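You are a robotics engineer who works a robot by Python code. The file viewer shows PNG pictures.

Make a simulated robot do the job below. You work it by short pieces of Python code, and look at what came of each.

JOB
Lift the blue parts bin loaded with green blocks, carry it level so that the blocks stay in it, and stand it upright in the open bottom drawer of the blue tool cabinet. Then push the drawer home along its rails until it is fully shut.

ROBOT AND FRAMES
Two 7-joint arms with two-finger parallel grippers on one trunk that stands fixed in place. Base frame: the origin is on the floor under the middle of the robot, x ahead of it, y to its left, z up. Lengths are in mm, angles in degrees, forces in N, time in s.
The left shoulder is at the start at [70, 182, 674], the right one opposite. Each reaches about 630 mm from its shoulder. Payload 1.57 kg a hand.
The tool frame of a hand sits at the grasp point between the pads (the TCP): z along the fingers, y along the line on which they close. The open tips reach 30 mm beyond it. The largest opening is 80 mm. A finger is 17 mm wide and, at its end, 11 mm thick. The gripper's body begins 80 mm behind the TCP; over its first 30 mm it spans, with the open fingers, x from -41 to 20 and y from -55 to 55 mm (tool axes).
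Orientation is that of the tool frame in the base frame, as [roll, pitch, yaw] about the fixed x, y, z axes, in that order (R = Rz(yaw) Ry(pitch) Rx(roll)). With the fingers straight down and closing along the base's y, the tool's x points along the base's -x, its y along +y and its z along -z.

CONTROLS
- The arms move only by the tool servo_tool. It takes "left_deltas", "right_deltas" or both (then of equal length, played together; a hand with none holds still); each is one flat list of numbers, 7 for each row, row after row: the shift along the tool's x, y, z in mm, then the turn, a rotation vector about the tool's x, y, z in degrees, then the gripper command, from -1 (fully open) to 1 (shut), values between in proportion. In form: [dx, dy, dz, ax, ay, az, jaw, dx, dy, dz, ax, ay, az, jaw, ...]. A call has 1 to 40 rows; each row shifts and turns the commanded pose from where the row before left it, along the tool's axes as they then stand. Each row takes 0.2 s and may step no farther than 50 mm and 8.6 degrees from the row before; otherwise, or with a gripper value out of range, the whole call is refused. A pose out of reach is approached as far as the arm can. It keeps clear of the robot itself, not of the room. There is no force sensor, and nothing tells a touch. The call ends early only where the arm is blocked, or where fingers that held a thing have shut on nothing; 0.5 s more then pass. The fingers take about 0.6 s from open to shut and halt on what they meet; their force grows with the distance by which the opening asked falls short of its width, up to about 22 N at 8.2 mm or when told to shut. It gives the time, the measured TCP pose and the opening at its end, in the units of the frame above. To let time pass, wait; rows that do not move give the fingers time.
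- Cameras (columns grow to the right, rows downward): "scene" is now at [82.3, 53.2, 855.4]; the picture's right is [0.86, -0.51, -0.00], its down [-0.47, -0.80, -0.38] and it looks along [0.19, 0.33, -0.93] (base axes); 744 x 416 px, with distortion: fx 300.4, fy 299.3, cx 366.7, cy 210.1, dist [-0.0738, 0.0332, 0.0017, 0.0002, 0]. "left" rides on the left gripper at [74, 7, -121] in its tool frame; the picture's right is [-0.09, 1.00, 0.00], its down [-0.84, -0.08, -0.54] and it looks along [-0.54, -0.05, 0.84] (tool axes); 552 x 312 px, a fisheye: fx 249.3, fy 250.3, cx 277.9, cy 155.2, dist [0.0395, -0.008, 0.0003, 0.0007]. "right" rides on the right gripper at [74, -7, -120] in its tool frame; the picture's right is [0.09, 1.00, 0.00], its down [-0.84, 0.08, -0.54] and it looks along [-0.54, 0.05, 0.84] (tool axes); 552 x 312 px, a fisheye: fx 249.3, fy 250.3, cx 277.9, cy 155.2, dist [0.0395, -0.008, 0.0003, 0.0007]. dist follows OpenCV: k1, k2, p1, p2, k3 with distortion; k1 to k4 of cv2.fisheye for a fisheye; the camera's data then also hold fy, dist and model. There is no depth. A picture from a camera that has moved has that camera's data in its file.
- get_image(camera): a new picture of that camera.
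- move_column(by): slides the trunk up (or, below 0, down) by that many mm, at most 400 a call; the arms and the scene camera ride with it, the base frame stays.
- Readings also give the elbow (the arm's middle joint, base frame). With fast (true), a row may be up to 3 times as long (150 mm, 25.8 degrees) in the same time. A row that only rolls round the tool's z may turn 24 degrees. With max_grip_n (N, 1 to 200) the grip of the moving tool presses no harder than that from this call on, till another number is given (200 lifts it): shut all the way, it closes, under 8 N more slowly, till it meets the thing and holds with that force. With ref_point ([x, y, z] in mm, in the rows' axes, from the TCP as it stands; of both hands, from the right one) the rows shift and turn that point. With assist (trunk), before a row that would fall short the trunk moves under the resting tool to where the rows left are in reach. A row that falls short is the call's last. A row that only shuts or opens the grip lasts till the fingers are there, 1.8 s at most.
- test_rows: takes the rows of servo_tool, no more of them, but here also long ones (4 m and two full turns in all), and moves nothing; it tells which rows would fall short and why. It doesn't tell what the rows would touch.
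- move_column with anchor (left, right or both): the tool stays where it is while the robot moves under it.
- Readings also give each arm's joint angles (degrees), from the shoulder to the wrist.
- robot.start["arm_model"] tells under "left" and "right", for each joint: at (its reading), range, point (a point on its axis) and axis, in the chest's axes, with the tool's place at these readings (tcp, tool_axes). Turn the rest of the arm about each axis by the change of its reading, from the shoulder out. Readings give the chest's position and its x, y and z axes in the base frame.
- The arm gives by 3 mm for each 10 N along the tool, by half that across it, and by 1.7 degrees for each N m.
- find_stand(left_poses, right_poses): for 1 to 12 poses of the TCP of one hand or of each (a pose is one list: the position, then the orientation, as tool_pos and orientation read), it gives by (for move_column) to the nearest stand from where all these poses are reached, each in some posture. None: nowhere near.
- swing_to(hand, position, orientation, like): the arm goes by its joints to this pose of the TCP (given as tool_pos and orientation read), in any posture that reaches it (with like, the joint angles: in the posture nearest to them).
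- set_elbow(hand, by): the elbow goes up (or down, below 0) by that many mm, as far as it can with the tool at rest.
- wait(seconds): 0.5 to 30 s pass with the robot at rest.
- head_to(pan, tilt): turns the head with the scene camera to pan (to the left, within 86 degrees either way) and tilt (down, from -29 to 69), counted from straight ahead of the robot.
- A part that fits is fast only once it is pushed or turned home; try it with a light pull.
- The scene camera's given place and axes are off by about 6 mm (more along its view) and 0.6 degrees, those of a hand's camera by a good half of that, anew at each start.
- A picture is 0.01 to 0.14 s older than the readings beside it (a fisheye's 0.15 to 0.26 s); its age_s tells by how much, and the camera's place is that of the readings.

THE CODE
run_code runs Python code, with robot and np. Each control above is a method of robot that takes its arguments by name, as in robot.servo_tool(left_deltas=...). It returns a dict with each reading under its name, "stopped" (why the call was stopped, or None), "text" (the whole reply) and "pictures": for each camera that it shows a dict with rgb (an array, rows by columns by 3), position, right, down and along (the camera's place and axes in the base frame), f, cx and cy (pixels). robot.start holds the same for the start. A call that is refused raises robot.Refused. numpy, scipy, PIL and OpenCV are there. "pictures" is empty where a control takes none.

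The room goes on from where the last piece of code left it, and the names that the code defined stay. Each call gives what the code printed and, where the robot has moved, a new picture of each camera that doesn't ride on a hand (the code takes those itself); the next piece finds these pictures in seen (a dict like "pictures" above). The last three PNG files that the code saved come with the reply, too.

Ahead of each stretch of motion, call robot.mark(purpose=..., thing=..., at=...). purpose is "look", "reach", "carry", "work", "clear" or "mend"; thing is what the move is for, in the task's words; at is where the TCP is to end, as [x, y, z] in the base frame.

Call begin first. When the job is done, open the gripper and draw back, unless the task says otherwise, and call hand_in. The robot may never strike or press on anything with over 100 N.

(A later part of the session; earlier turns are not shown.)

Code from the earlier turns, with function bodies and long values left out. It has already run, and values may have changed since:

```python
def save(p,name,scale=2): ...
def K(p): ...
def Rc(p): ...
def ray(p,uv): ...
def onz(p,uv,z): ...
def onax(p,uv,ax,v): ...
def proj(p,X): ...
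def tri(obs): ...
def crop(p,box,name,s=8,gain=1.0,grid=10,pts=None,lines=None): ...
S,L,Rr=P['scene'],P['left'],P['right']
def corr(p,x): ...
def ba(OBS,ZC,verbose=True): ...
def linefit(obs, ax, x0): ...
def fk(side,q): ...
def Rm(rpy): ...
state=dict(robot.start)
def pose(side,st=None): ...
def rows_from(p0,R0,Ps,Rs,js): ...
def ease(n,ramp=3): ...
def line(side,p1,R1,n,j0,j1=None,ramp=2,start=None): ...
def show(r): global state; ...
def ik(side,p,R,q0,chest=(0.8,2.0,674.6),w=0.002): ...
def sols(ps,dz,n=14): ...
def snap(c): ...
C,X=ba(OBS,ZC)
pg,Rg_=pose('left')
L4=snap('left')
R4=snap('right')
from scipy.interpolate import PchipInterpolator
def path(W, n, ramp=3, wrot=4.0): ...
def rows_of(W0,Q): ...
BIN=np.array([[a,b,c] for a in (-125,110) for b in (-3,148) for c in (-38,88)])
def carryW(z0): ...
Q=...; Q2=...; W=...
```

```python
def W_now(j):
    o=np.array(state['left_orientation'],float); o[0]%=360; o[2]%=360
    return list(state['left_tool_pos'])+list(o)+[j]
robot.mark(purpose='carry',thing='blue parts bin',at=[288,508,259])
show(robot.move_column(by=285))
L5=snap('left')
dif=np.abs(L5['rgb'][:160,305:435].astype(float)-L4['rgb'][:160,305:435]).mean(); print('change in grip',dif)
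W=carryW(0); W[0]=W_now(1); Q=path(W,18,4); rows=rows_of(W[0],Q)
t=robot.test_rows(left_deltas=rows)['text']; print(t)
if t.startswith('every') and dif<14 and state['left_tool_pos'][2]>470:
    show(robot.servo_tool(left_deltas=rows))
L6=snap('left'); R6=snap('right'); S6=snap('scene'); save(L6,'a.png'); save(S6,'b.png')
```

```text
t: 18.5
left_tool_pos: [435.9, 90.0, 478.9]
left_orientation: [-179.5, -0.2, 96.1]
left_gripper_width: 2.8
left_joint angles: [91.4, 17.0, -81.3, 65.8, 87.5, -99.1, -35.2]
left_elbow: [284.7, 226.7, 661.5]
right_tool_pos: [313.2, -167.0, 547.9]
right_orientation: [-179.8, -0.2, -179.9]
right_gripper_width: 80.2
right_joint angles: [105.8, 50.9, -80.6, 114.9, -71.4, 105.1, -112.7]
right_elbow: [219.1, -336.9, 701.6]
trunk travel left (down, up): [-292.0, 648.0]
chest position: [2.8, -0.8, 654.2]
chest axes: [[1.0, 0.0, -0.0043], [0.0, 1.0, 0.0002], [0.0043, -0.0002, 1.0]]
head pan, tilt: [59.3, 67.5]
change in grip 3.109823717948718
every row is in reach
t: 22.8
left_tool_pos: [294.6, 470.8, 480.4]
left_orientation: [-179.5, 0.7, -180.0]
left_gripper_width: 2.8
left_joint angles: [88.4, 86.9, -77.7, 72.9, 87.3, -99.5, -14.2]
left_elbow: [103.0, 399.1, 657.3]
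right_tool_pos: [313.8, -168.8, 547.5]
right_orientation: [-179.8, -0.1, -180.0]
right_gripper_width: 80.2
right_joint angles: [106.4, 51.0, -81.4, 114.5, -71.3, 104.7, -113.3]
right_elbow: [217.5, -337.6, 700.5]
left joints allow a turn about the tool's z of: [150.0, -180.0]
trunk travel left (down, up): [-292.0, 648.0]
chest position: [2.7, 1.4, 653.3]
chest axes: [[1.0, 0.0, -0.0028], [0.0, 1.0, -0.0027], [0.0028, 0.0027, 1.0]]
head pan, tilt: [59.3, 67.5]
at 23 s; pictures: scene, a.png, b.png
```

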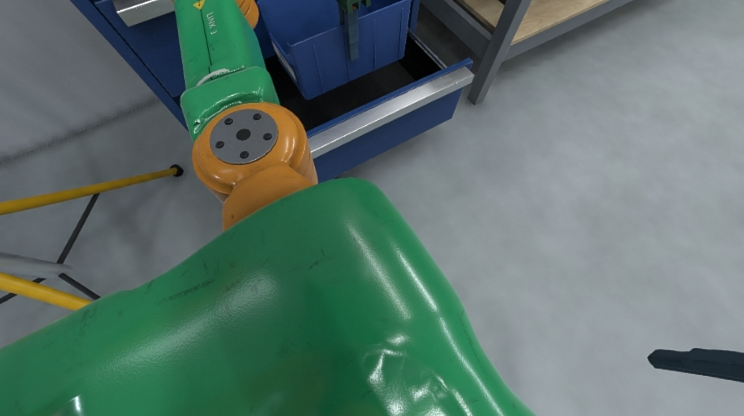

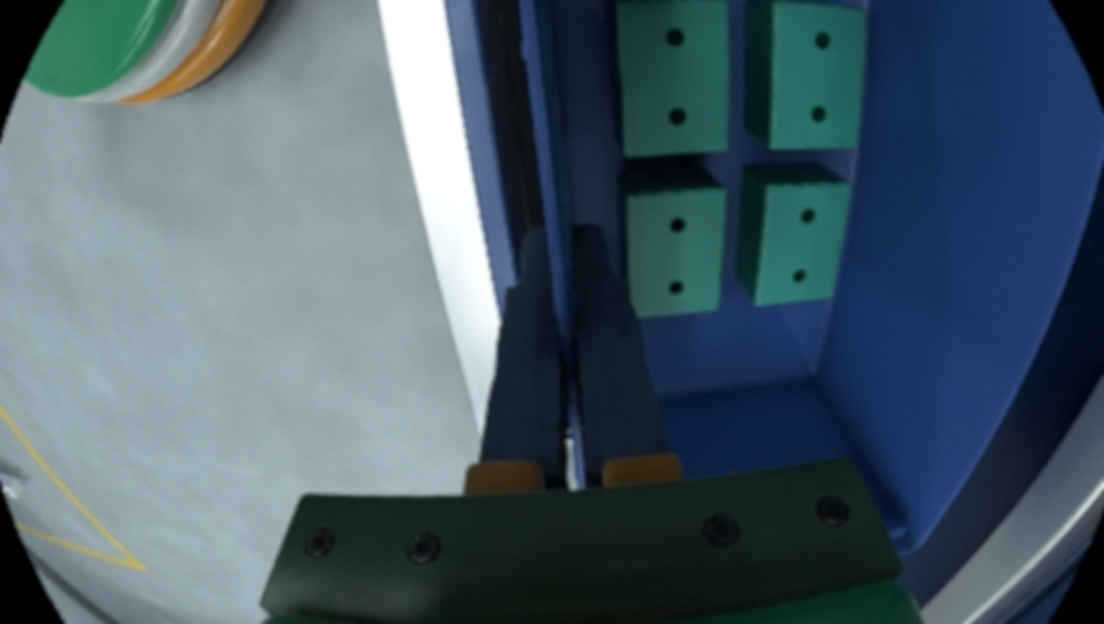

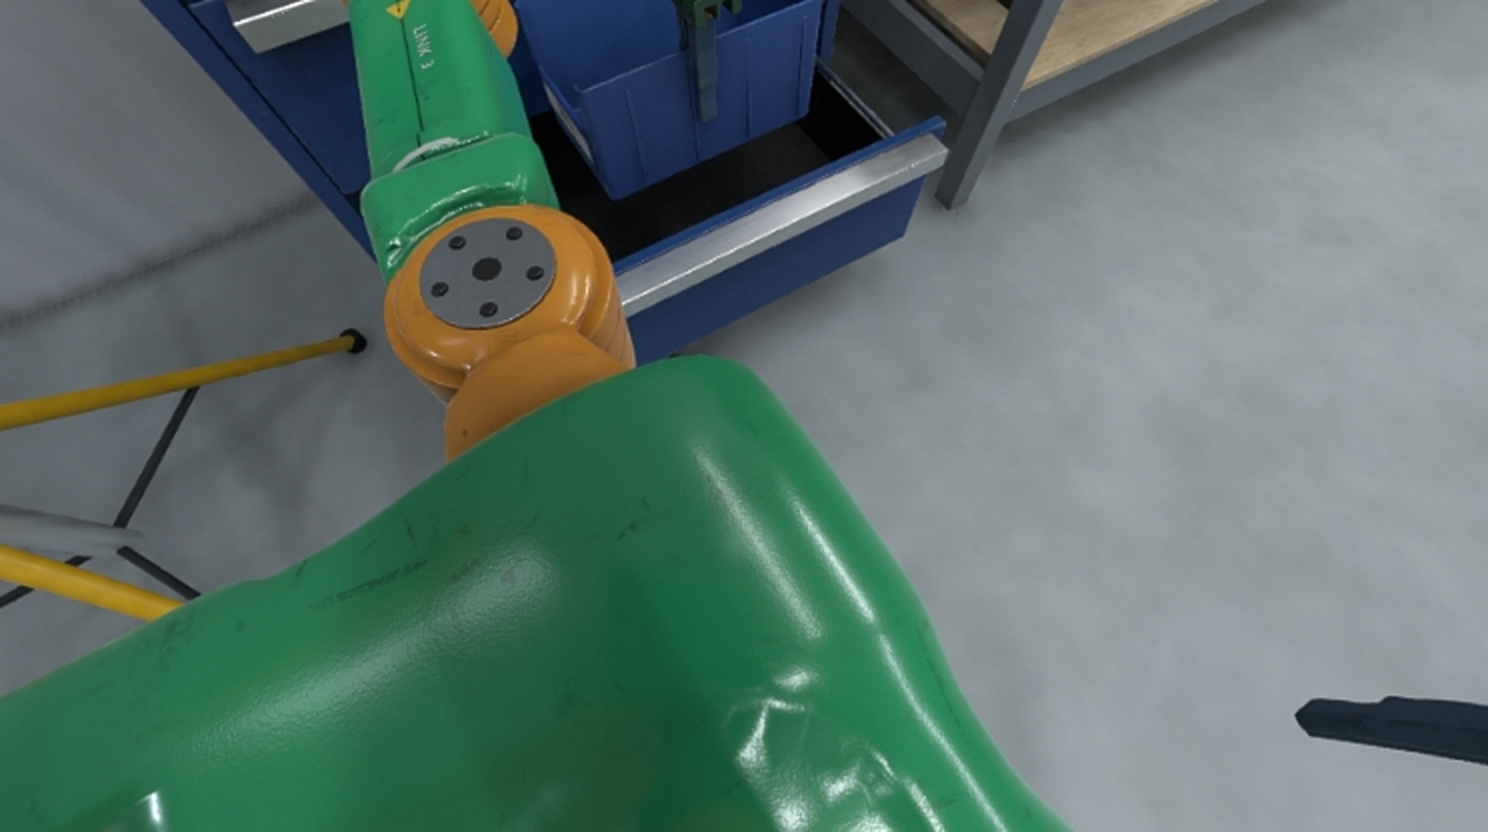

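```python
L6c=corr(L6,C['left'])
e=[onz(L6c,uv,350) for uv in [(236,2),(246,75),(257.5,138)]]; print(np.round(e))
print('handle outer',np.round([onz(L6c,uv,347) for uv in [(189,2),(209,100),(240,215)]]))
if max(v[1] for v in e)<448:
    show(robot.move_column(by=-130))
L7=snap('left'); R7=snap('right'); S7=snap('scene'); save(L7,'a.png'); save(R7,'b.png')
```

```text
[[210. 435. 350.]
 [285. 435. 350.]
 [360. 436. 350.]]
handle outer [[201. 389. 347.]
 [308. 389. 347.]
 [491. 389. 347.]]
t: 24.9
left_tool_pos: [295.2, 468.7, 350.5]
left_orientation: [-179.9, 0.5, -180.0]
left_gripper_width: 2.8
left_joint angles: [93.8, 86.8, -83.7, 73.3, 87.4, -99.0, -13.8]
left_elbow: [102.6, 397.8, 530.6]
right_tool_pos: [314.1, -167.4, 418.0]
right_orientation: [-179.8, -0.1, -179.9]
right_gripper_width: 80.2
right_joint angles: [105.8, 51.0, -80.8, 114.7, -71.5, 104.9, -113.1]
right_elbow: [218.8, -334.4, 568.9]
trunk travel left (down, up): [-162.0, 778.0]
chest position: [1.4, 0.9, 525.0]
chest axes: [[1.0, 0.0, -0.0027], [0.0, 1.0, -0.0027], [0.0027, 0.0027, 1.0]]
head pan, tilt: [59.3, 67.5]
at 25 s; pictures: scene, a.png, b.png
```

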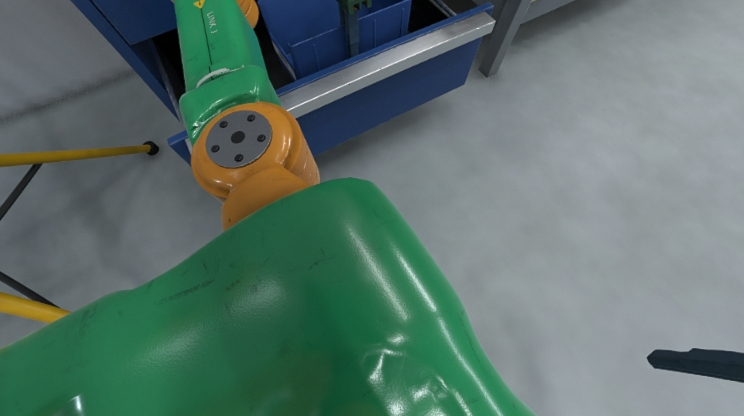

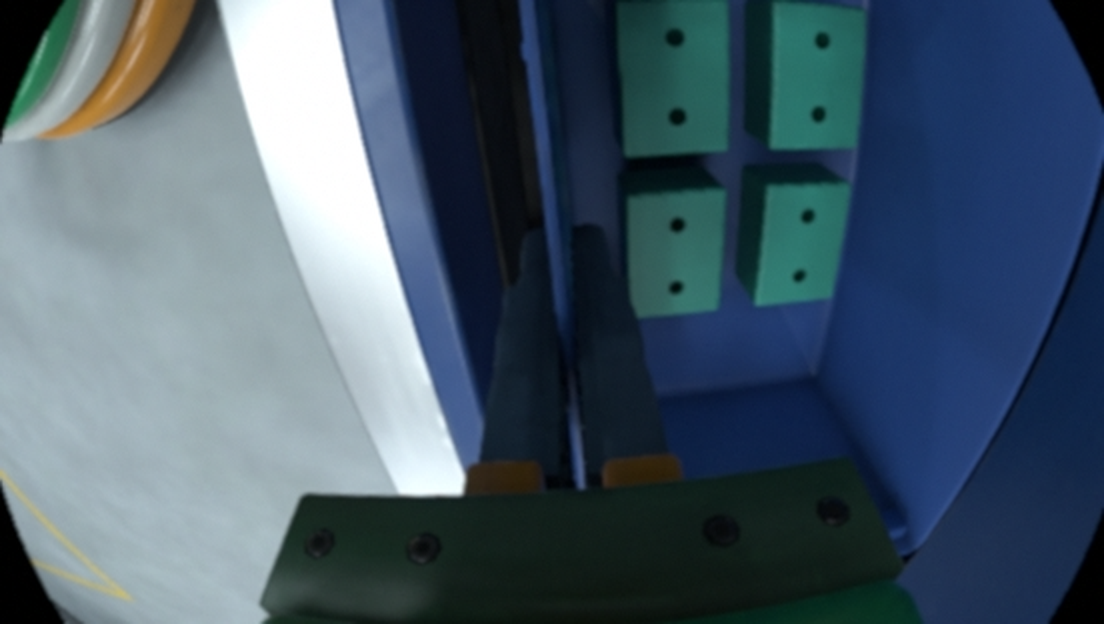

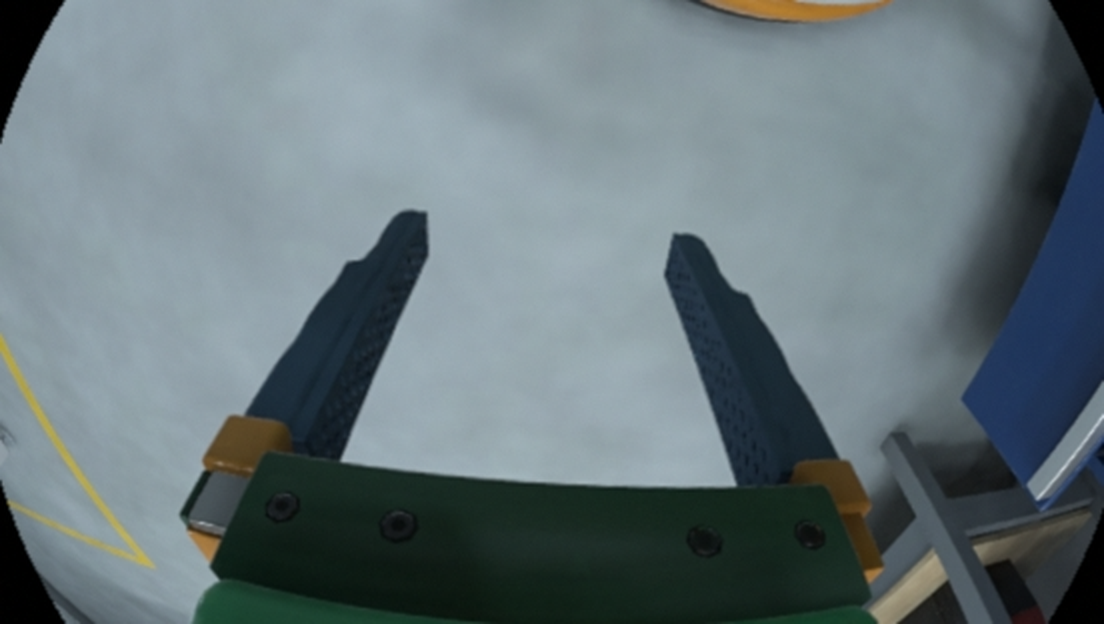

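```python
Sc,Lc,Rcc=corr(S,C['scene']),corr(L,C['left']),corr(Rr,C['right']); L7c=corr(L7,C['left'])
print('panel inner',linefit([(L6c,(236,2)),(L6c,(246,75)),(L6c,(257.5,138)),(L7c,(197,2)),(L7c,(212,100)),(L7c,(238,200)),(Lc,(328.7,207)),(Lc,(331.7,120)),(Lc,(328,2))],0,[435,350]))
print('handle outer',linefit([(L6c,(189,2)),(L6c,(209,100)),(L7c,(108.5,2)),(L7c,(136,100)),(L7c,(198,245)),(Lc,(307,200)),(Lc,(301.5,100)),(Lc,(293.5,2))],0,[389,347]))
print('upper bottom edge',linefit([(Sc,(411,9.5)),(Sc,(330,41)),(Sc,(264,67.5)),(Rcc,(503,208)),(Rcc,(550,124)),(Lc,(428,197)),(Lc,(450,120)),(Lc,(465,2)),(L7c,(551,100)),(L7c,(523,165)),(L7c,(453,283))],0,[664,354]))
print('floor/wall',linefit([(Sc,(396,66)),(Sc,(414,86)),(Rcc,(468,163)),(Rcc,(500,165)),(Lc,(332,153.5)),(Lc,(435,144))],1,[540,170]))
print('wall top',linefit([(Sc,(401,32)),(Sc,(439,75.5)),(Rcc,(458,183.7)),(Rcc,(513,187)),(Lc,(332,179)),(Lc,(433,170.5))],1,[540,280]))
for xx in (555,562,570): print(xx,[onax(p,uv,0,xx)[2].round(0) for p,uv in [(Sc,(396,66)),(Sc,(414,86)),(Rcc,(468,163)),(Rcc,(500,165)),(Lc,(332,153.5)),(Lc,(435,144))]])
crop(L7,(170,0,300,170),'a.png',6,2.5)
crop(L6,(200,0,300,170),'b.png',6,2.5)
crop(S7,(110,0,300,190),'c.png',6,2.2)
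```

```text
panel inner (array([436.516, 350.437,  -0.   ]), array([-1.2, -1.9, -0.4,  2. , -0. ,  0.5, -0.1,  1.1,  0. , -0. ]))
handle outer (array([3.89068e+02, 3.45827e+02, 5.00000e-03]), array([ 0.2, -0.4,  0.2,  0.3, -0.4,  0.2,  0. , -0.2,  0.1]))
upper bottom edge (array([6.72063e+02, 3.54840e+02, 8.00000e-03]), array([-2.8, -1.8, -0.4,  0.8, -0.5,  0.9,  1.4,  0.1,  1.8, -1.1,  1.6,
        0.2]))
floor/wall (array([ 5.83918e+02,  1.42446e+02, -1.40000e-02]), array([ 0.3,  0.9, -0.9,  1.5, -0.1, -1.7, -0.3]))
wall top (array([5.43376e+02, 3.07009e+02, 2.60000e-02]), array([-2.3,  0.6, -0.9,  0.8,  0.8,  0.9,  0.5]))
555 [np.float64(179.0), np.float64(180.0), np.float64(188.0), np.float64(180.0), np.float64(186.0), np.float64(183.0)]
562 [np.float64(169.0), np.float64(170.0), np.float64(177.0), np.float64(168.0), np.float64(176.0), np.float64(172.0)]
570 [np.float64(158.0), np.float64(159.0), np.float64(163.0), np.float64(155.0), np.float64(164.0), np.float64(160.0)]
at 25 s; pictures: a.png, b.png, c.png
```

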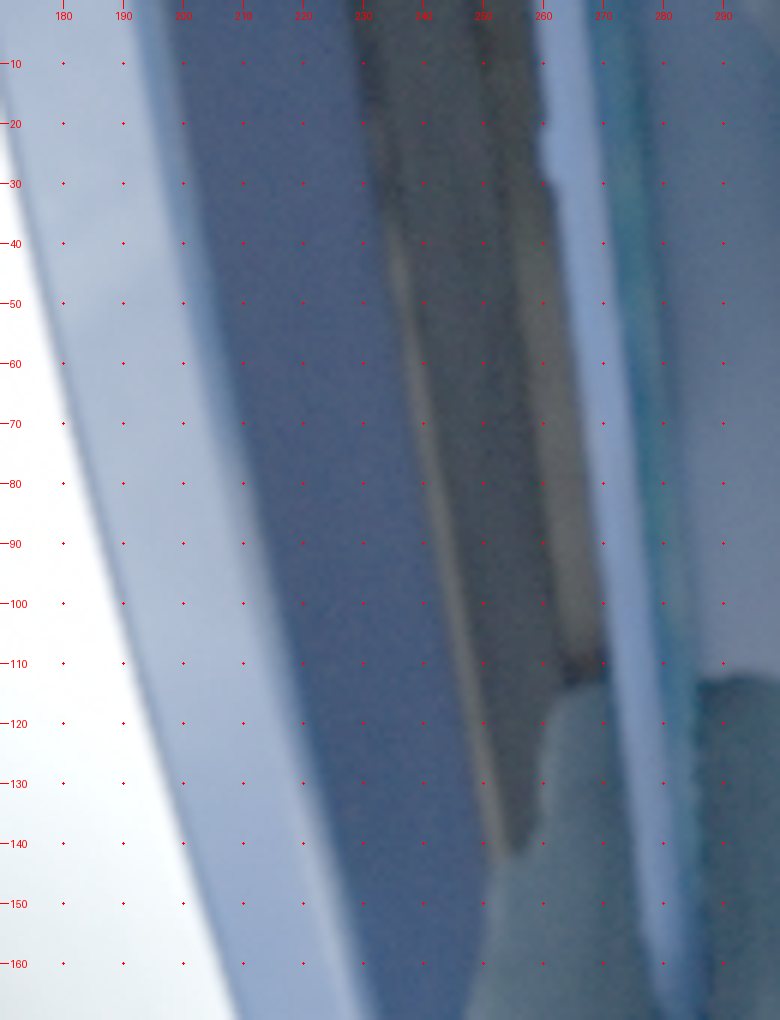

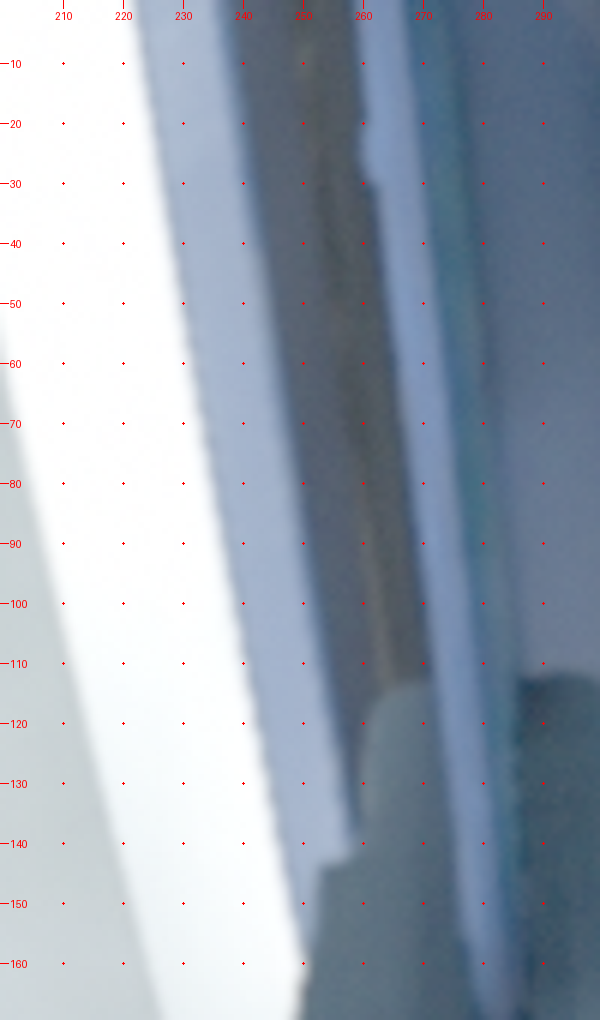

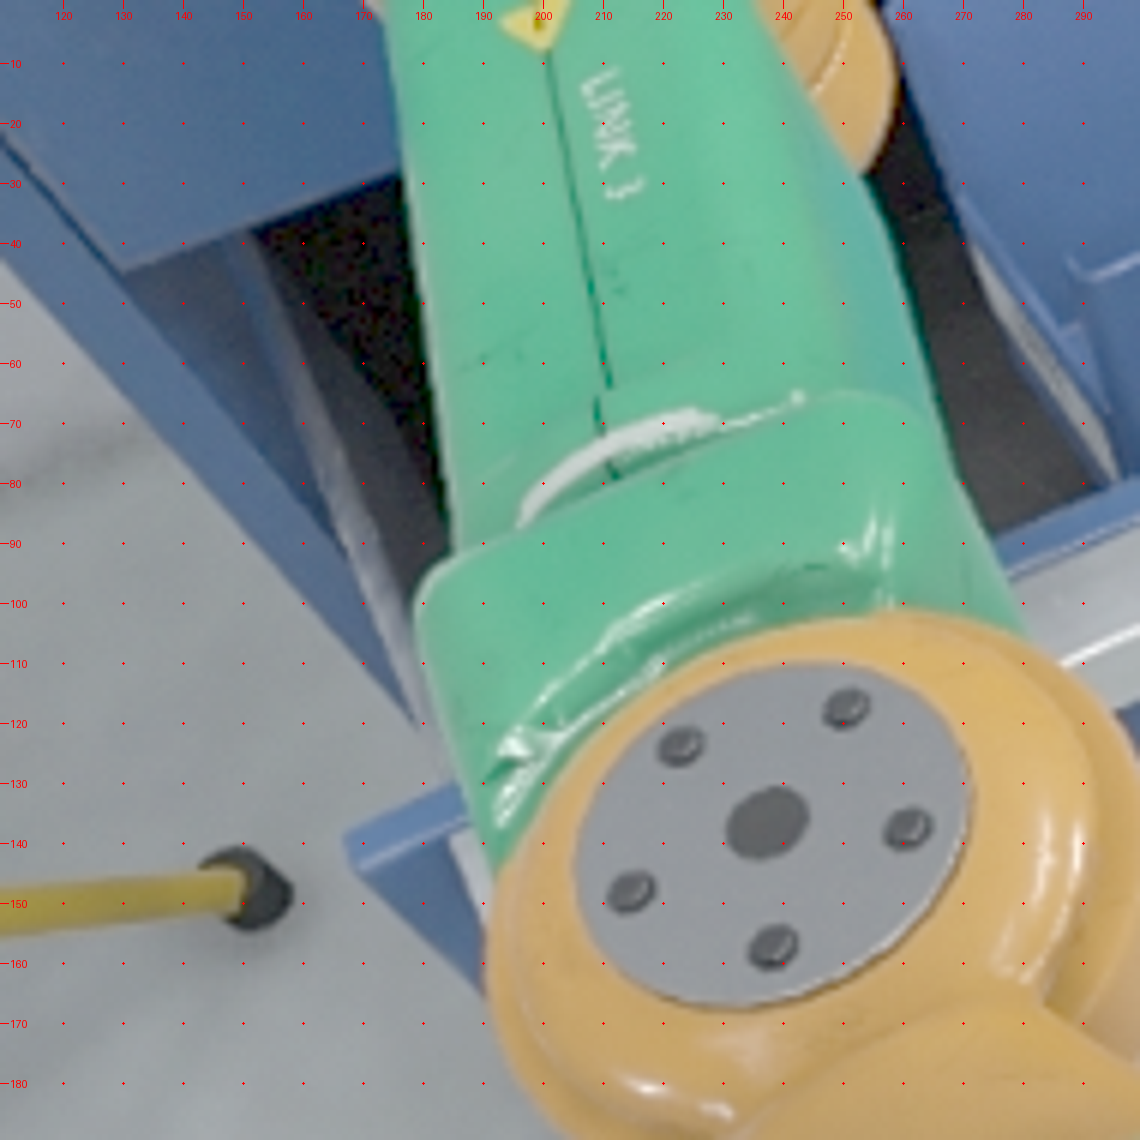

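```python
W0=W_now(1)
Q=path([W0,[290,498,310,180,0,180,1],[288,508,278,180,0,180,1]],7,2)
Q=np.r_[Q,[[288,508,z,180,0,180,1] for z in (272,267,262,258)]]
rows=rows_of(W0,Q); t=robot.test_rows(left_deltas=rows)['text']; print(t)
if t.startswith('every'):
    show(robot.servo_tool(left_deltas=rows))
    L8=snap('left'); save(L8,'a.png')
```

```text
every row is in reach
t: 27.9
left_tool_pos: [288.6, 508.8, 256.9]
left_orientation: [-179.8, -0.1, 179.9]
left_gripper_width: 2.8
left_joint angles: [76.7, 80.9, -91.1, 53.3, 97.0, -77.3, -28.5]
left_elbow: [126.1, 392.6, 513.2]
right_tool_pos: [313.7, -166.6, 418.6]
right_orientation: [-179.9, -0.1, 179.9]
right_gripper_width: 80.2
right_joint angles: [105.8, 50.8, -80.8, 114.5, -71.5, 104.9, -113.1]
right_elbow: [217.4, -338.4, 569.9]
left joints allow a turn about the tool's z of: [140.0, -200.0]
trunk travel left (down, up): [-162.0, 778.0]
chest position: [1.4, 1.0, 524.9]
chest axes: [[1.0, 0.0, -0.0028], [0.0, 1.0, -0.0029], [0.0028, 0.0029, 1.0]]
head pan, tilt: [59.3, 67.5]
at 28 s; pictures: scene, a.png
```

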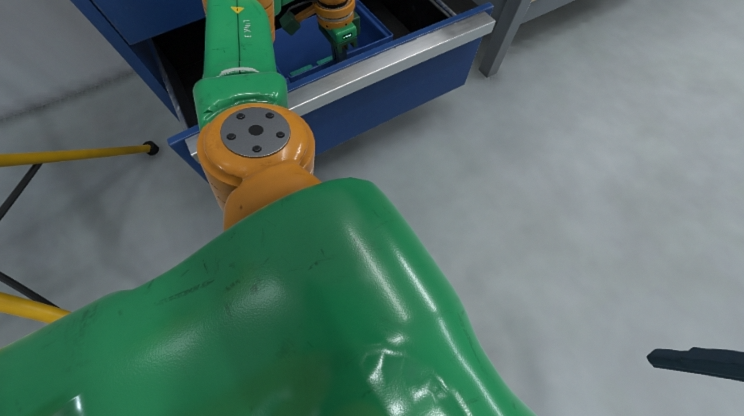

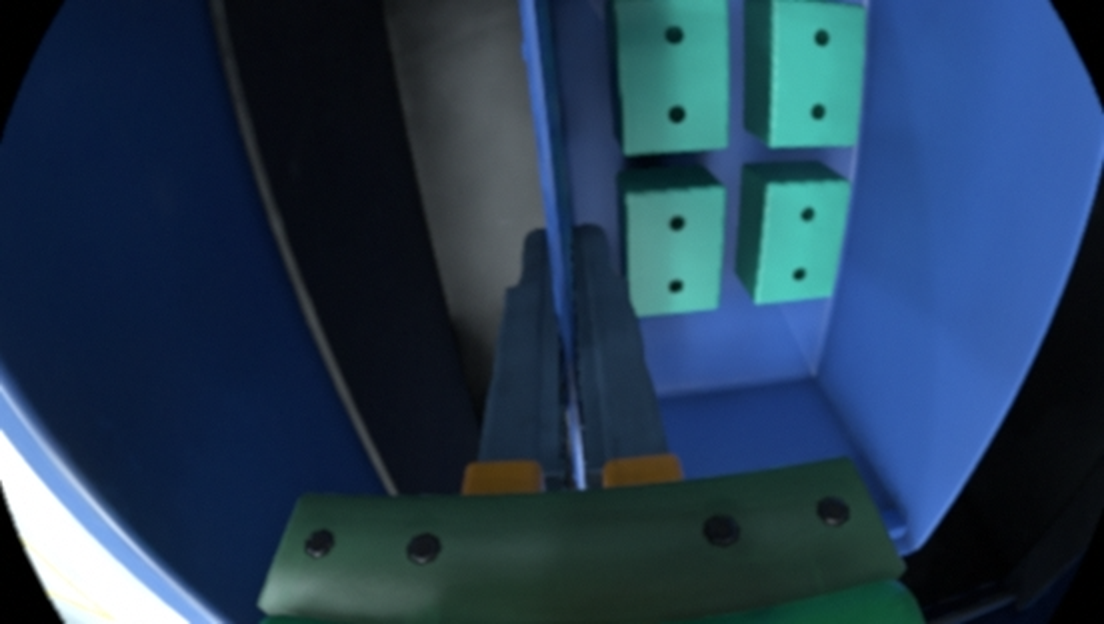

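```python
L8c=corr(L8,C['left'])
f1=linefit([(L8c,(112,2)),(L8c,(138,100)),(L8c,(199,245)),(L7c,(237,40)),(L7c,(246,100)),(L7c,(254,140)),(L6c,(264,100))],0,[439,300]); print('liner top',f1)
print('floor edge',linefit([(L8c,(192,2)),(L8c,(210,100)),(L8c,(236,205)),(L7c,(248,2)),(L7c,(256.5,50)),(L7c,(262,100))],0,[439,170]))
for p,uv in [(L8c,(192,2)),(L8c,(210,100)),(L8c,(236,205))]: print(onax(p,uv,1,f1[0][0]).round(1))
crop(L8,(90,0,300,250),'a.png',4,2.2)
```

```text
liner top (array([4.41959e+02, 2.75178e+02, 3.00000e-03]), array([ 0.1, -0. , -0.1,  0.1, -0.5,  0.5, -0. ,  0.1]))
floor edge (array([ 4.42595e+02,  1.67657e+02, -4.00000e-03]), array([ 0.6, -0.2, -0.4, -1.5,  1.3,  0.1, -0.1]))
[197. 442. 161.]
[287.3 442.  164.7]
[419.3 442.  167.2]
at 28 s; pictures: a.png
```

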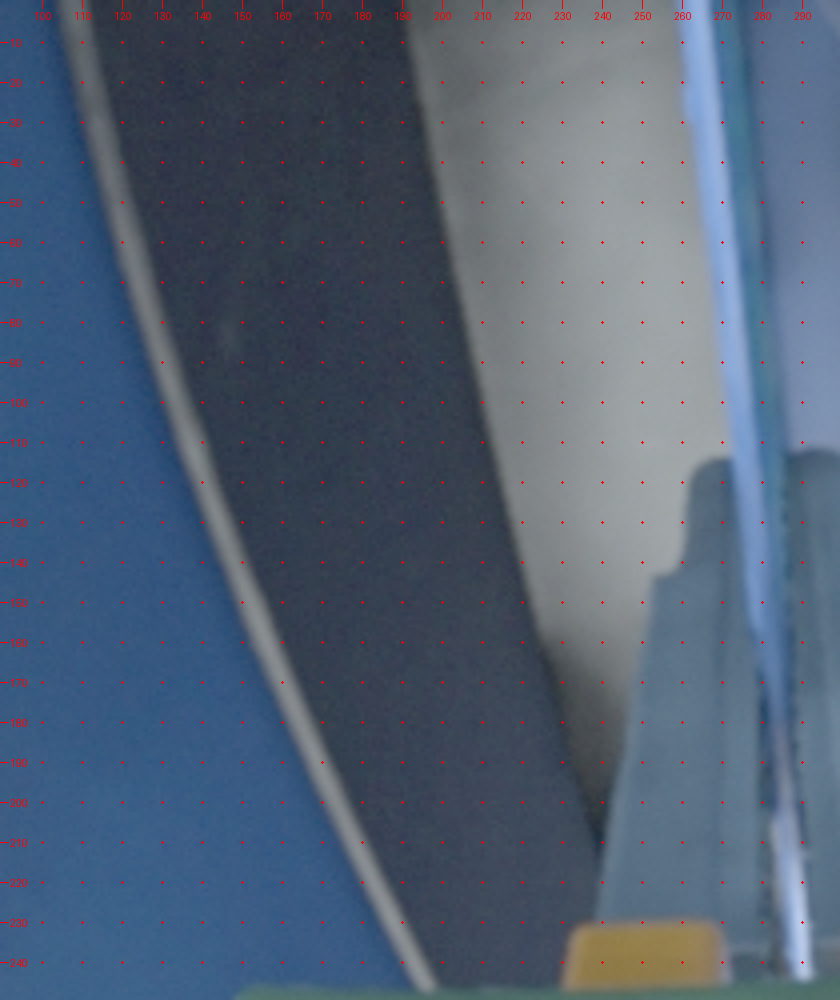

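```python
robot.mark(purpose='carry',thing='blue parts bin',at=[288,508,252])
show(robot.servo_tool(left_deltas=[0,0,3.5,0,0,0,1, 0,0,2.5,0,0,0,1]))
L9=snap('left'); save(L9,'a.png')
```

```text
t: 28.6
left_tool_pos: [288.5, 508.8, 251.1]
left_orientation: [-179.8, -0.1, 179.9]
left_gripper_width: 2.8
left_joint angles: [75.6, 80.5, -91.4, 52.7, 97.8, -76.1, -28.8]
left_elbow: [127.4, 393.1, 508.9]
right_tool_pos: [313.7, -166.6, 418.6]
right_orientation: [180.0, -0.1, 179.9]
right_gripper_width: 80.2
right_joint angles: [105.8, 50.8, -80.8, 114.5, -71.5, 104.9, -113.1]
right_elbow: [217.4, -338.4, 569.9]
left joints allow a turn about the tool's z of: [140.0, -200.0]
trunk travel left (down, up): [-162.0, 778.0]
chest position: [1.4, 1.1, 524.9]
chest axes: [[1.0, 0.0, -0.0028], [0.0, 1.0, -0.0029], [0.0028, 0.0029, 1.0]]
head pan, tilt: [59.3, 67.5]
at 29 s; pictures: scene, a.png
```

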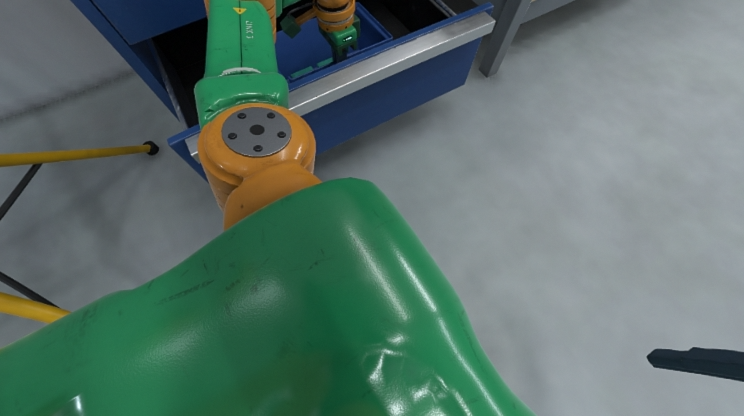

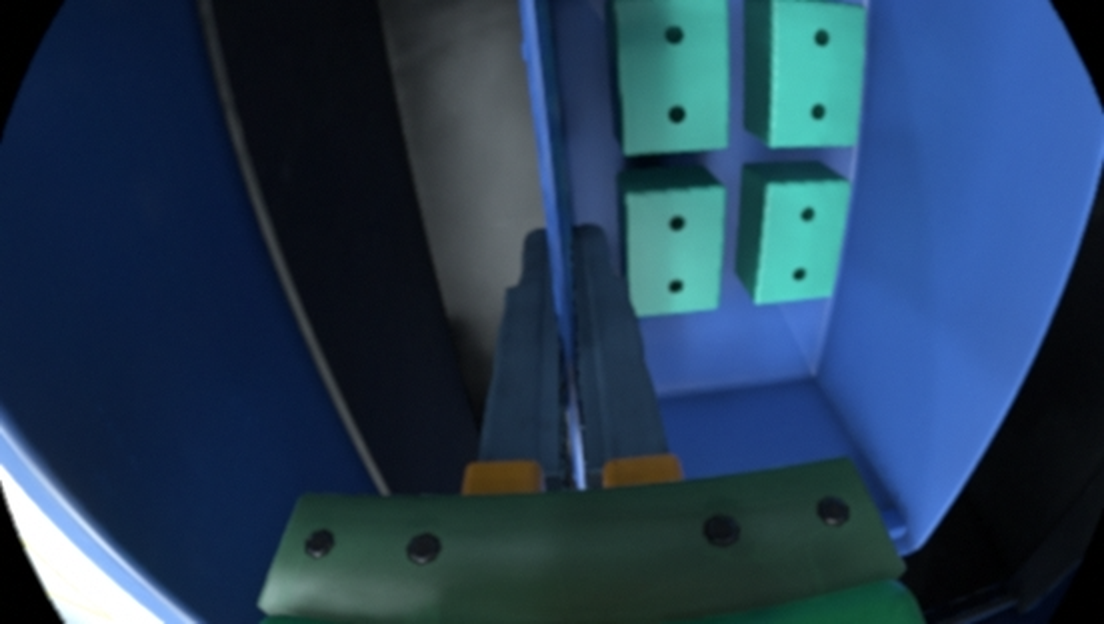

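```python
robot.mark(purpose='carry',thing='blue parts bin',at=[288,508,245])
show(robot.servo_tool(left_deltas=[0,0,4,0,0,0,1, 0,0,3,0,0,0,1]))
L10=snap('left'); save(L10,'a.png')
```

```text
t: 29.3
left_tool_pos: [289.3, 508.7, 247.3]
left_orientation: [178.7, -0.1, 179.8]
left_gripper_width: 2.8
left_joint angles: [74.5, 80.3, -91.9, 53.7, 97.0, -74.0, -27.5]
left_elbow: [127.7, 395.6, 507.7]
right_tool_pos: [313.5, -167.1, 418.4]
right_orientation: [180.0, -0.1, 179.9]
right_gripper_width: 80.2
right_joint angles: [105.8, 50.7, -80.9, 114.5, -71.6, 104.9, -113.0]
right_elbow: [220.8, -337.7, 570.1]
left joints allow a turn about the tool's z of: [140.0, -200.0]
trunk travel left (down, up): [-162.0, 778.0]
chest position: [0.9, 1.6, 523.9]
chest axes: [[1.0, -0.0001, -0.0019], [0.0001, 1.0, -0.0008], [0.0019, 0.0008, 1.0]]
head pan, tilt: [59.3, 67.5]
at 29 s; pictures: scene, a.png
```

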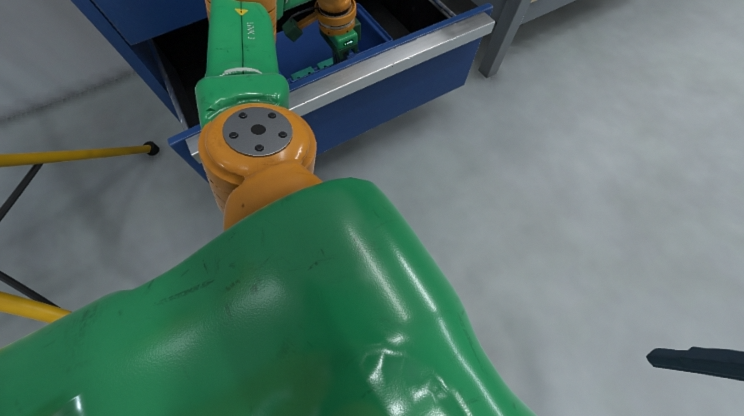

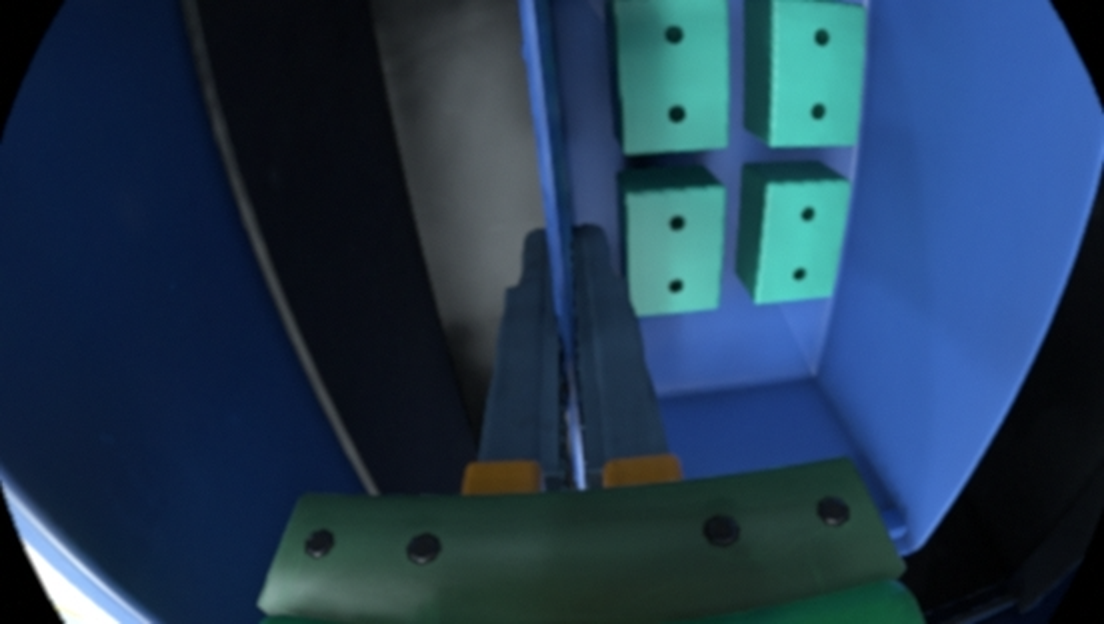

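```python
W0=W_now(0.25)
Qa=np.r_[[W0],path([W0,[289,508,325,179.5,0,180,0.25],[290,480,405,168,0,180,0.25]],7,2)]
def reachQ(Wa): return path([Wa,[290,410,412,146,0,180,0.7],[290,355,388,133,0,180,1],[290,342,344,130,0,180,1]],9,2)
Qb=reachQ(Qa[-1])
Qc=path([Qb[-1],[290,615,344,130,0,180,1]],16,3)
t=robot.test_rows(left_deltas=rows_of(W0,np.r_[Qa,Qb,Qc]))['text']; print(t)
q=np.array(state['left_joint angles'])
for w in np.r_[Qa,Qb,Qc][::2]:
    q,e,el=ik('left',w[:3],Rm(w[3:6]),q,chest=state['chest position']); print(w.round(),q.round(),round(e,1),el.round())
if t.startswith('every'):
    robot.mark(purpose='clear',thing='blue parts bin',at=[290,480,405])
    rows=rows_of(W0,Qa); rows[:6]=[0]*6
    show(robot.servo_tool(left_deltas=rows))
    L11=snap('left'); save(L11,'a.png')
```

```text
every row is in reach
[289. 509. 247. 179.  -0. 180.   0.] [ 74.  80. -92.  53.  97. -74. -28.] 0.0 [127. 393. 508.]
[289. 509. 284. 179.  -0. 180.   0.] [ 81.  82. -89.  56.  93. -83. -27.] 0.0 [121. 396. 517.]
[289. 505. 349. 178.   0. 180.   0.] [ 92.  83. -82.  60.  84. -98. -24.] 0.0 [116. 397. 530.]
[290. 485. 396. 170.   0. 180.   0.] [  98.   86.  -78.   78.   76. -108.  -12.] 0.0 [106. 399. 535.]
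[290. 473. 407. 166.   0. 180.   0.] [  99.   87.  -77.   87.   74. -111.   -6.] 0.0 [103. 399. 535.]
[290. 439. 412. 154.   0. 180.   1.] [ 116.   86.  -97.  107.   71. -115.   12.] 0.0 [104. 399. 538.]
[290. 392. 409. 141.   0. 180.   1.] [ 138.   74. -130.  123.   74. -115.   38.] 0.0 [131. 387. 572.]
[290. 350. 379. 132.   0. 180.   1.] [ 123.   57. -131.  129.   76. -114.   64.] 0.0 [188. 356. 586.]
[290. 342. 344. 130.   0. 180.   1.] [ 114.   52. -133.  128.   73. -111.   72.] 0.0 [211. 343. 572.]
[290. 358. 344. 130.   0. 180.   1.] [ 116.   56. -135.  128.   69. -110.   68.] 0.0 [199. 353. 570.]
[290. 394. 344. 130.   0. 180.   1.] [ 120.   65. -139.  126.   61. -108.   58.] 0.0 [170. 373. 564.]
[290. 436. 344. 130.   0. 180.   1.] [ 125.   75. -143.  122.   53. -105.   45.] 0.0 [138. 389. 551.]
[290. 478. 344. 130.   0. 180.   1.] [ 128.   83. -144.  115.   45. -102.   33.] 0.0 [112. 397. 535.]
[290. 520. 344. 130.   0. 180.   1.] [ 130.   88. -143.  107.   41.  -95.   21.] 0.0 [ 96. 400. 524.]
[290. 562. 344. 130.   0. 180.   1.] [ 130.   90. -142.   96.   39.  -87.   13.] 0.0 [ 91. 401. 520.]
[290. 599. 344. 130.   0. 180.   1.] [ 129.   88. -143.   85.   41.  -78.    7.] 0.0 [ 96. 400. 523.]
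[290. 615. 344. 130.   0. 180.   1.] [ 128.   87. -143.   79.   43.  -74.    5.] 0.0 [100. 400. 526.]
t: 32.4
left_tool_pos: [290.7, 484.3, 404.0]
left_orientation: [169.2, -0.2, -179.8]
left_gripper_width: 29.9
left_joint angles: [98.5, 85.7, -75.6, 79.1, 74.6, -110.8, -11.5]
left_elbow: [110.1, 398.1, 535.5]
right_tool_pos: [315.4, -167.8, 418.4]
right_orientation: [180.0, -0.1, 179.9]
right_gripper_width: 80.2
right_joint angles: [105.8, 50.7, -80.9, 114.4, -71.6, 104.9, -113.1]
right_elbow: [220.8, -337.7, 570.1]
left joints allow a turn about the tool's z of: [160.0, -180.0]
trunk travel left (down, up): [-162.0, 778.0]
chest position: [0.9, 1.8, 523.7]
chest axes: [[1.0, 0.0, -0.0019], [0.0, 1.0, -0.0012], [0.0019, 0.0012, 1.0]]
head pan, tilt: [59.3, 67.5]
at 32 s; pictures: scene, a.png
```

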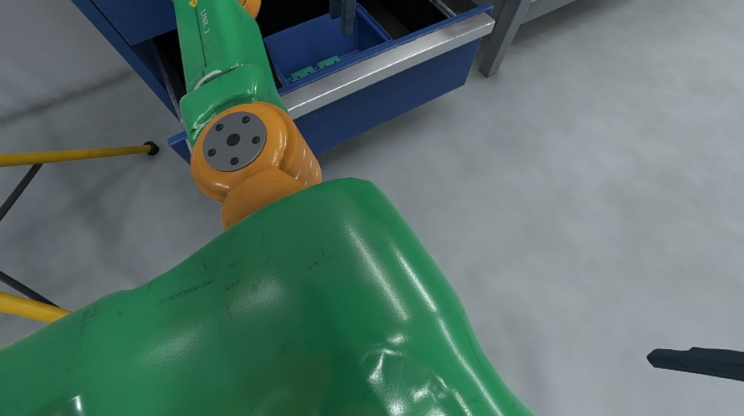

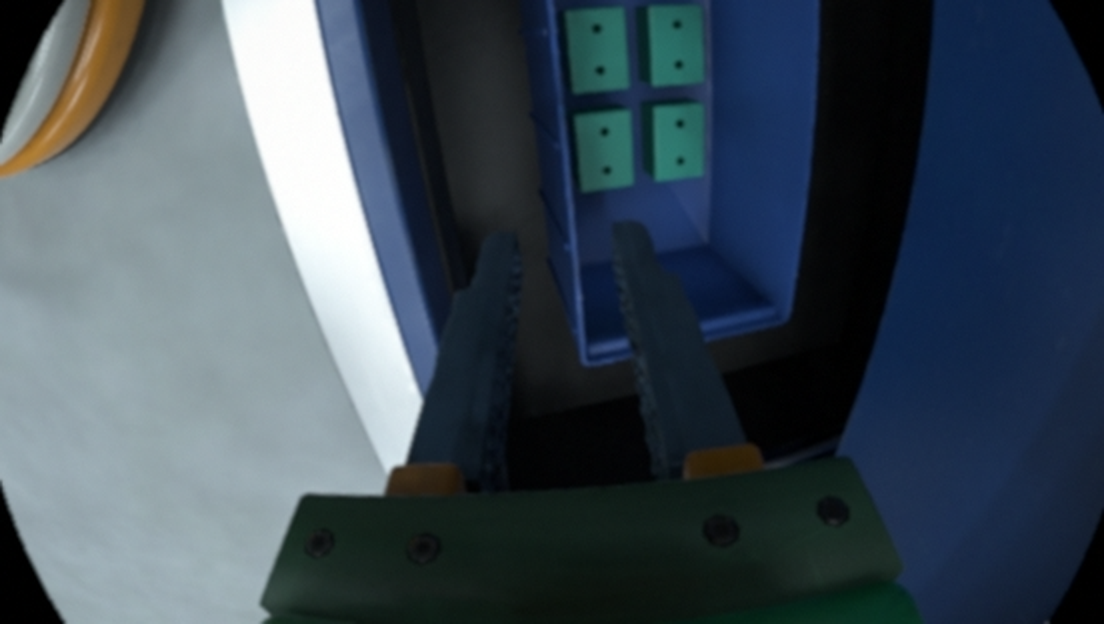

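```python
W0=W_now(0.25)
Qb=path([W0,[290,412,406,149,0,180,0.8],[290,356,386,137,0,180,1],[290,343,346,135,0,180,1]],9,2)
Qc=path([Qb[-1],[290,618,346,135,0,180,1]],16,3)
t=robot.test_rows(left_deltas=rows_of(W0,np.r_[Qb,Qc]))['text']; print(t)
if t.startswith('every'):
    robot.mark(purpose='reach',thing='bottom drawer of the blue tool cabinet',at=[290,343,346])
    show(robot.servo_tool(left_deltas=rows_of(W0,Qb)))
    L12=snap('left'); S12=snap('scene'); R12=snap('right'); save(L12,'a.png'); save(S12,'b.png')
```

```text
every row is in reach
t: 35.4
left_tool_pos: [289.3, 343.4, 345.8]
left_orientation: [135.1, -0.1, 179.9]
left_gripper_width: 0.0
left_joint angles: [117.1, 57.5, -130.6, 129.3, 73.0, -109.5, 67.0]
left_elbow: [196.0, 356.3, 572.3]
right_tool_pos: [315.4, -168.1, 418.3]
right_orientation: [180.0, -0.1, 179.9]
right_gripper_width: 80.2
right_joint angles: [105.8, 50.7, -80.9, 114.5, -71.6, 104.9, -113.1]
right_elbow: [218.4, -337.4, 567.9]
left joints allow a turn about the tool's z of: [240.0, -100.0]
trunk travel left (down, up): [-162.0, 778.0]
chest position: [1.0, 1.4, 523.9]
chest axes: [[1.0, 0.0, -0.0022], [0.0, 1.0, -0.0004], [0.0022, 0.0004, 1.0]]
head pan, tilt: [59.3, 67.5]
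at 35 s; pictures: scene, a.png, b.png
```

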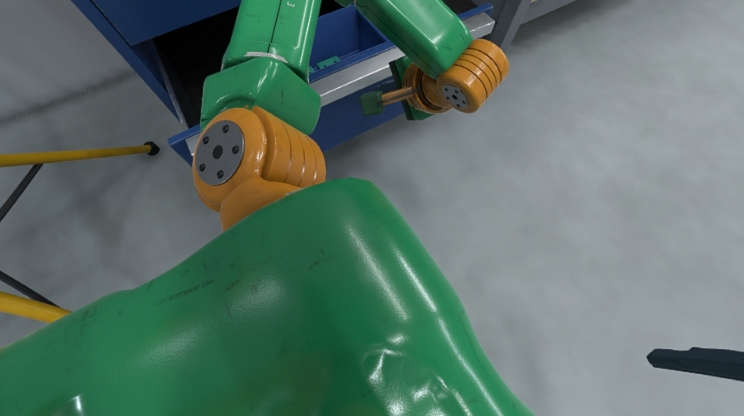

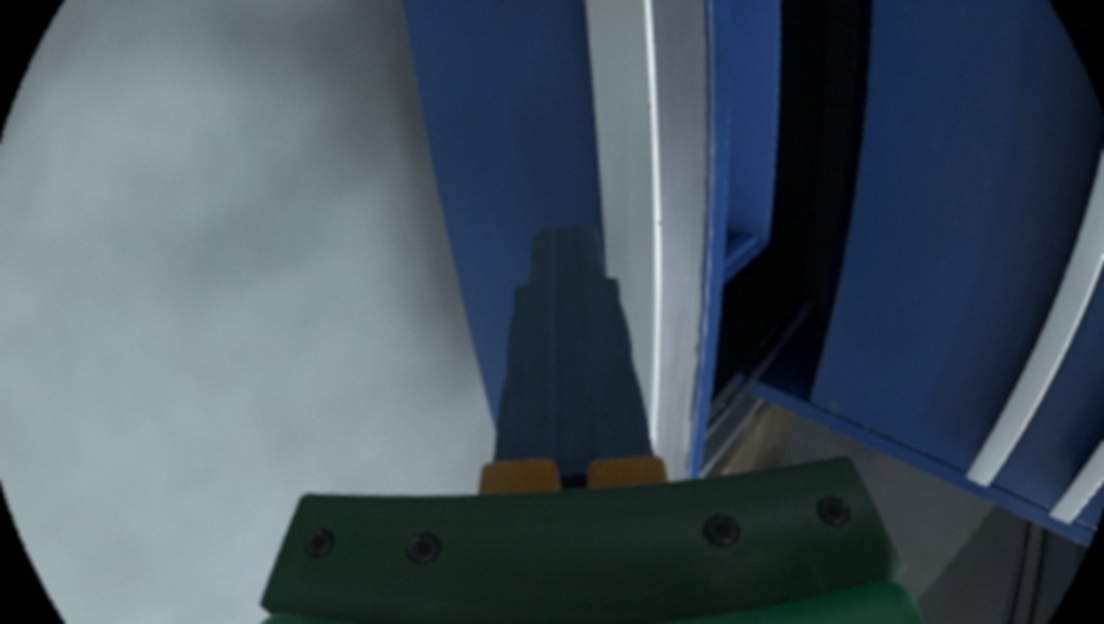

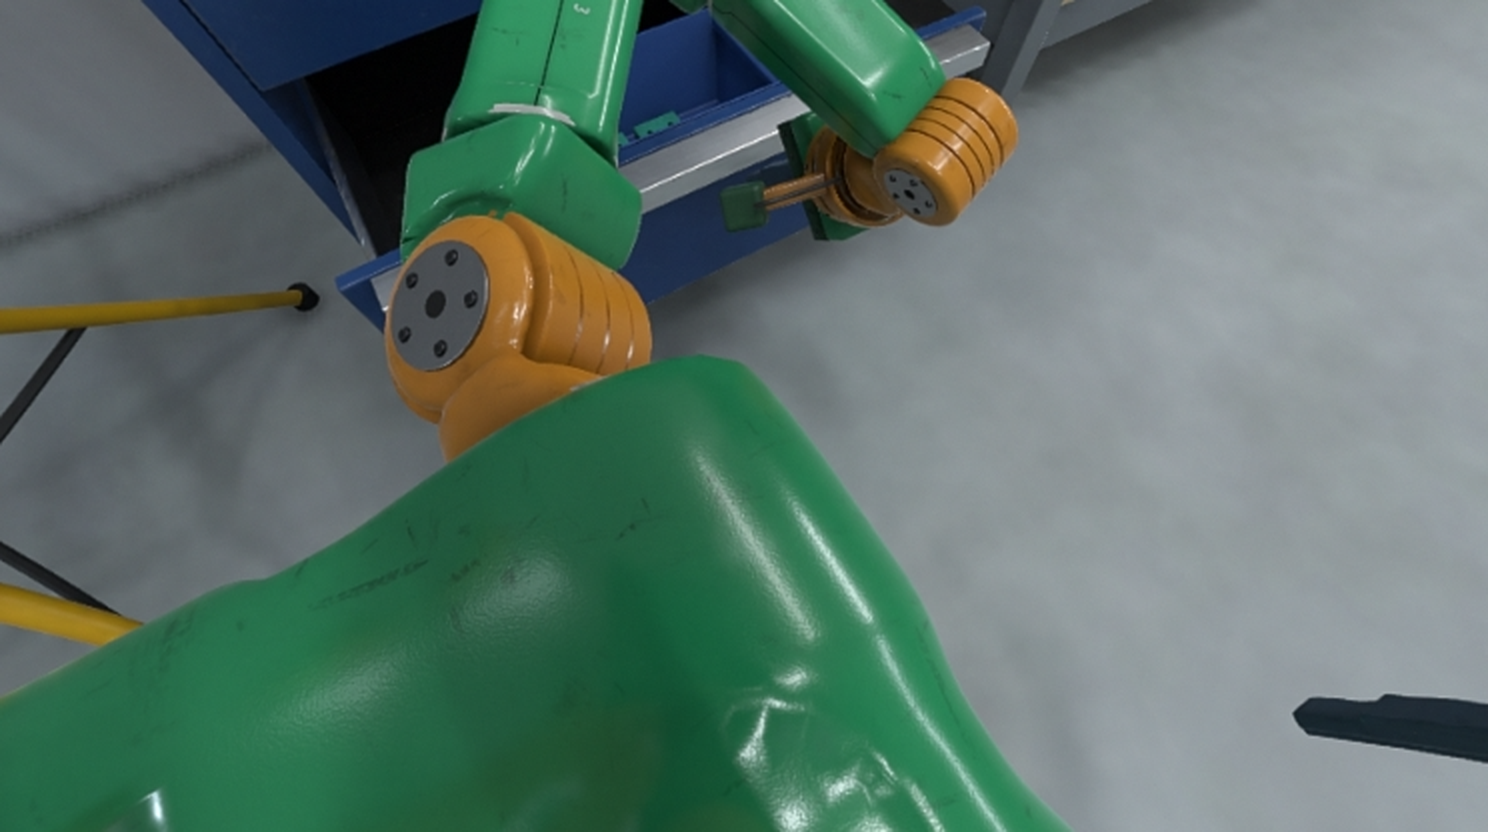

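```python
L12c=corr(L12,C['left']); L11c=corr(L11,C['left'])
for uv in [(293,2),(300,100),(324,2),(329,100),(328,200)]: print(uv,onax(L12c,uv,1,389).round(1))
print('upper bottom edge',linefit([(Lc,(428,197)),(Lc,(450,120)),(Lc,(465,2)),(L7c,(523,165)),(L7c,(453,283)),(L12c,(436,2)),(L12c,(427,100)),(L12c,(405.5,200)),(L11c,(467,2)),(L11c,(455,100)),(L11c,(420,225))],0,[664,354]))
pl,Rl=pose('left'); print('lead corner',pl+Rl@[0,10,29])
```

```text
(293, 2) [213.3 389.  323.4]
(300, 100) [281.5 389.  322.9]
(324, 2) [214.6 389.  347.1]
(329, 100) [276.1 389.  348.2]
(328, 200) [364.6 389.  348.6]
upper bottom edge (array([6.75373e+02, 3.53577e+02, 1.40000e-02]), array([-1.6, -0.4, -0.7, -1.5,  0.7, -1.2, -0.8,  1.2,  1.3,  0.7,  2.2,
        0.3]))
lead corner [289.32455774 370.95367303 332.31688095]
at 35 s; pictures: none, as the robot has not moved
```

```python
W0=W_now(1)
steps=np.array([8,8,8,10,14,18,20,20,20,20,20,20,20,18,15,11,8,6,4],float); steps*=(612-W0[1])/steps.sum()
Qc=np.array([[289,y,348,135,0,180,1] for y in W0[1]+np.cumsum(steps)])
rows=rows_of(W0,Qc); t=robot.test_rows(left_deltas=rows)['text']; print(t)
if t.startswith('every'):
    robot.mark(purpose='work',thing='bottom drawer of the blue tool cabinet',at=[289,612,348])
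    show(robot.servo_tool(left_deltas=rows))
    L13=snap('left'); S13=snap('scene'); R13=snap('right'); save(L13,'a.png'); save(S13,'b.png')
```

```text
every row is in reach
t: 39.5
left_tool_pos: [287.8, 608.0, 347.4]
left_orientation: [135.3, 0.0, 179.8]
left_gripper_width: 0.0
left_joint angles: [115.4, 89.7, -122.8, 79.0, 46.4, -77.0, -2.6]
left_elbow: [95.7, 404.0, 522.9]
right_tool_pos: [314.8, -168.5, 418.9]
right_orientation: [180.0, -0.1, 179.9]
right_gripper_width: 80.2
right_joint angles: [105.7, 50.7, -80.9, 114.4, -71.6, 104.9, -113.1]
right_elbow: [218.4, -337.4, 567.9]
left joints allow a turn about the tool's z of: [170.0, -170.0]
trunk travel left (down, up): [-162.0, 778.0]
chest position: [0.9, 1.4, 523.7]
chest axes: [[1.0, -0.0005, -0.0019], [0.0005, 1.0, -0.0005], [0.0019, 0.0005, 1.0]]
head pan, tilt: [59.3, 67.5]
at 40 s; pictures: scene, a.png, b.png
```

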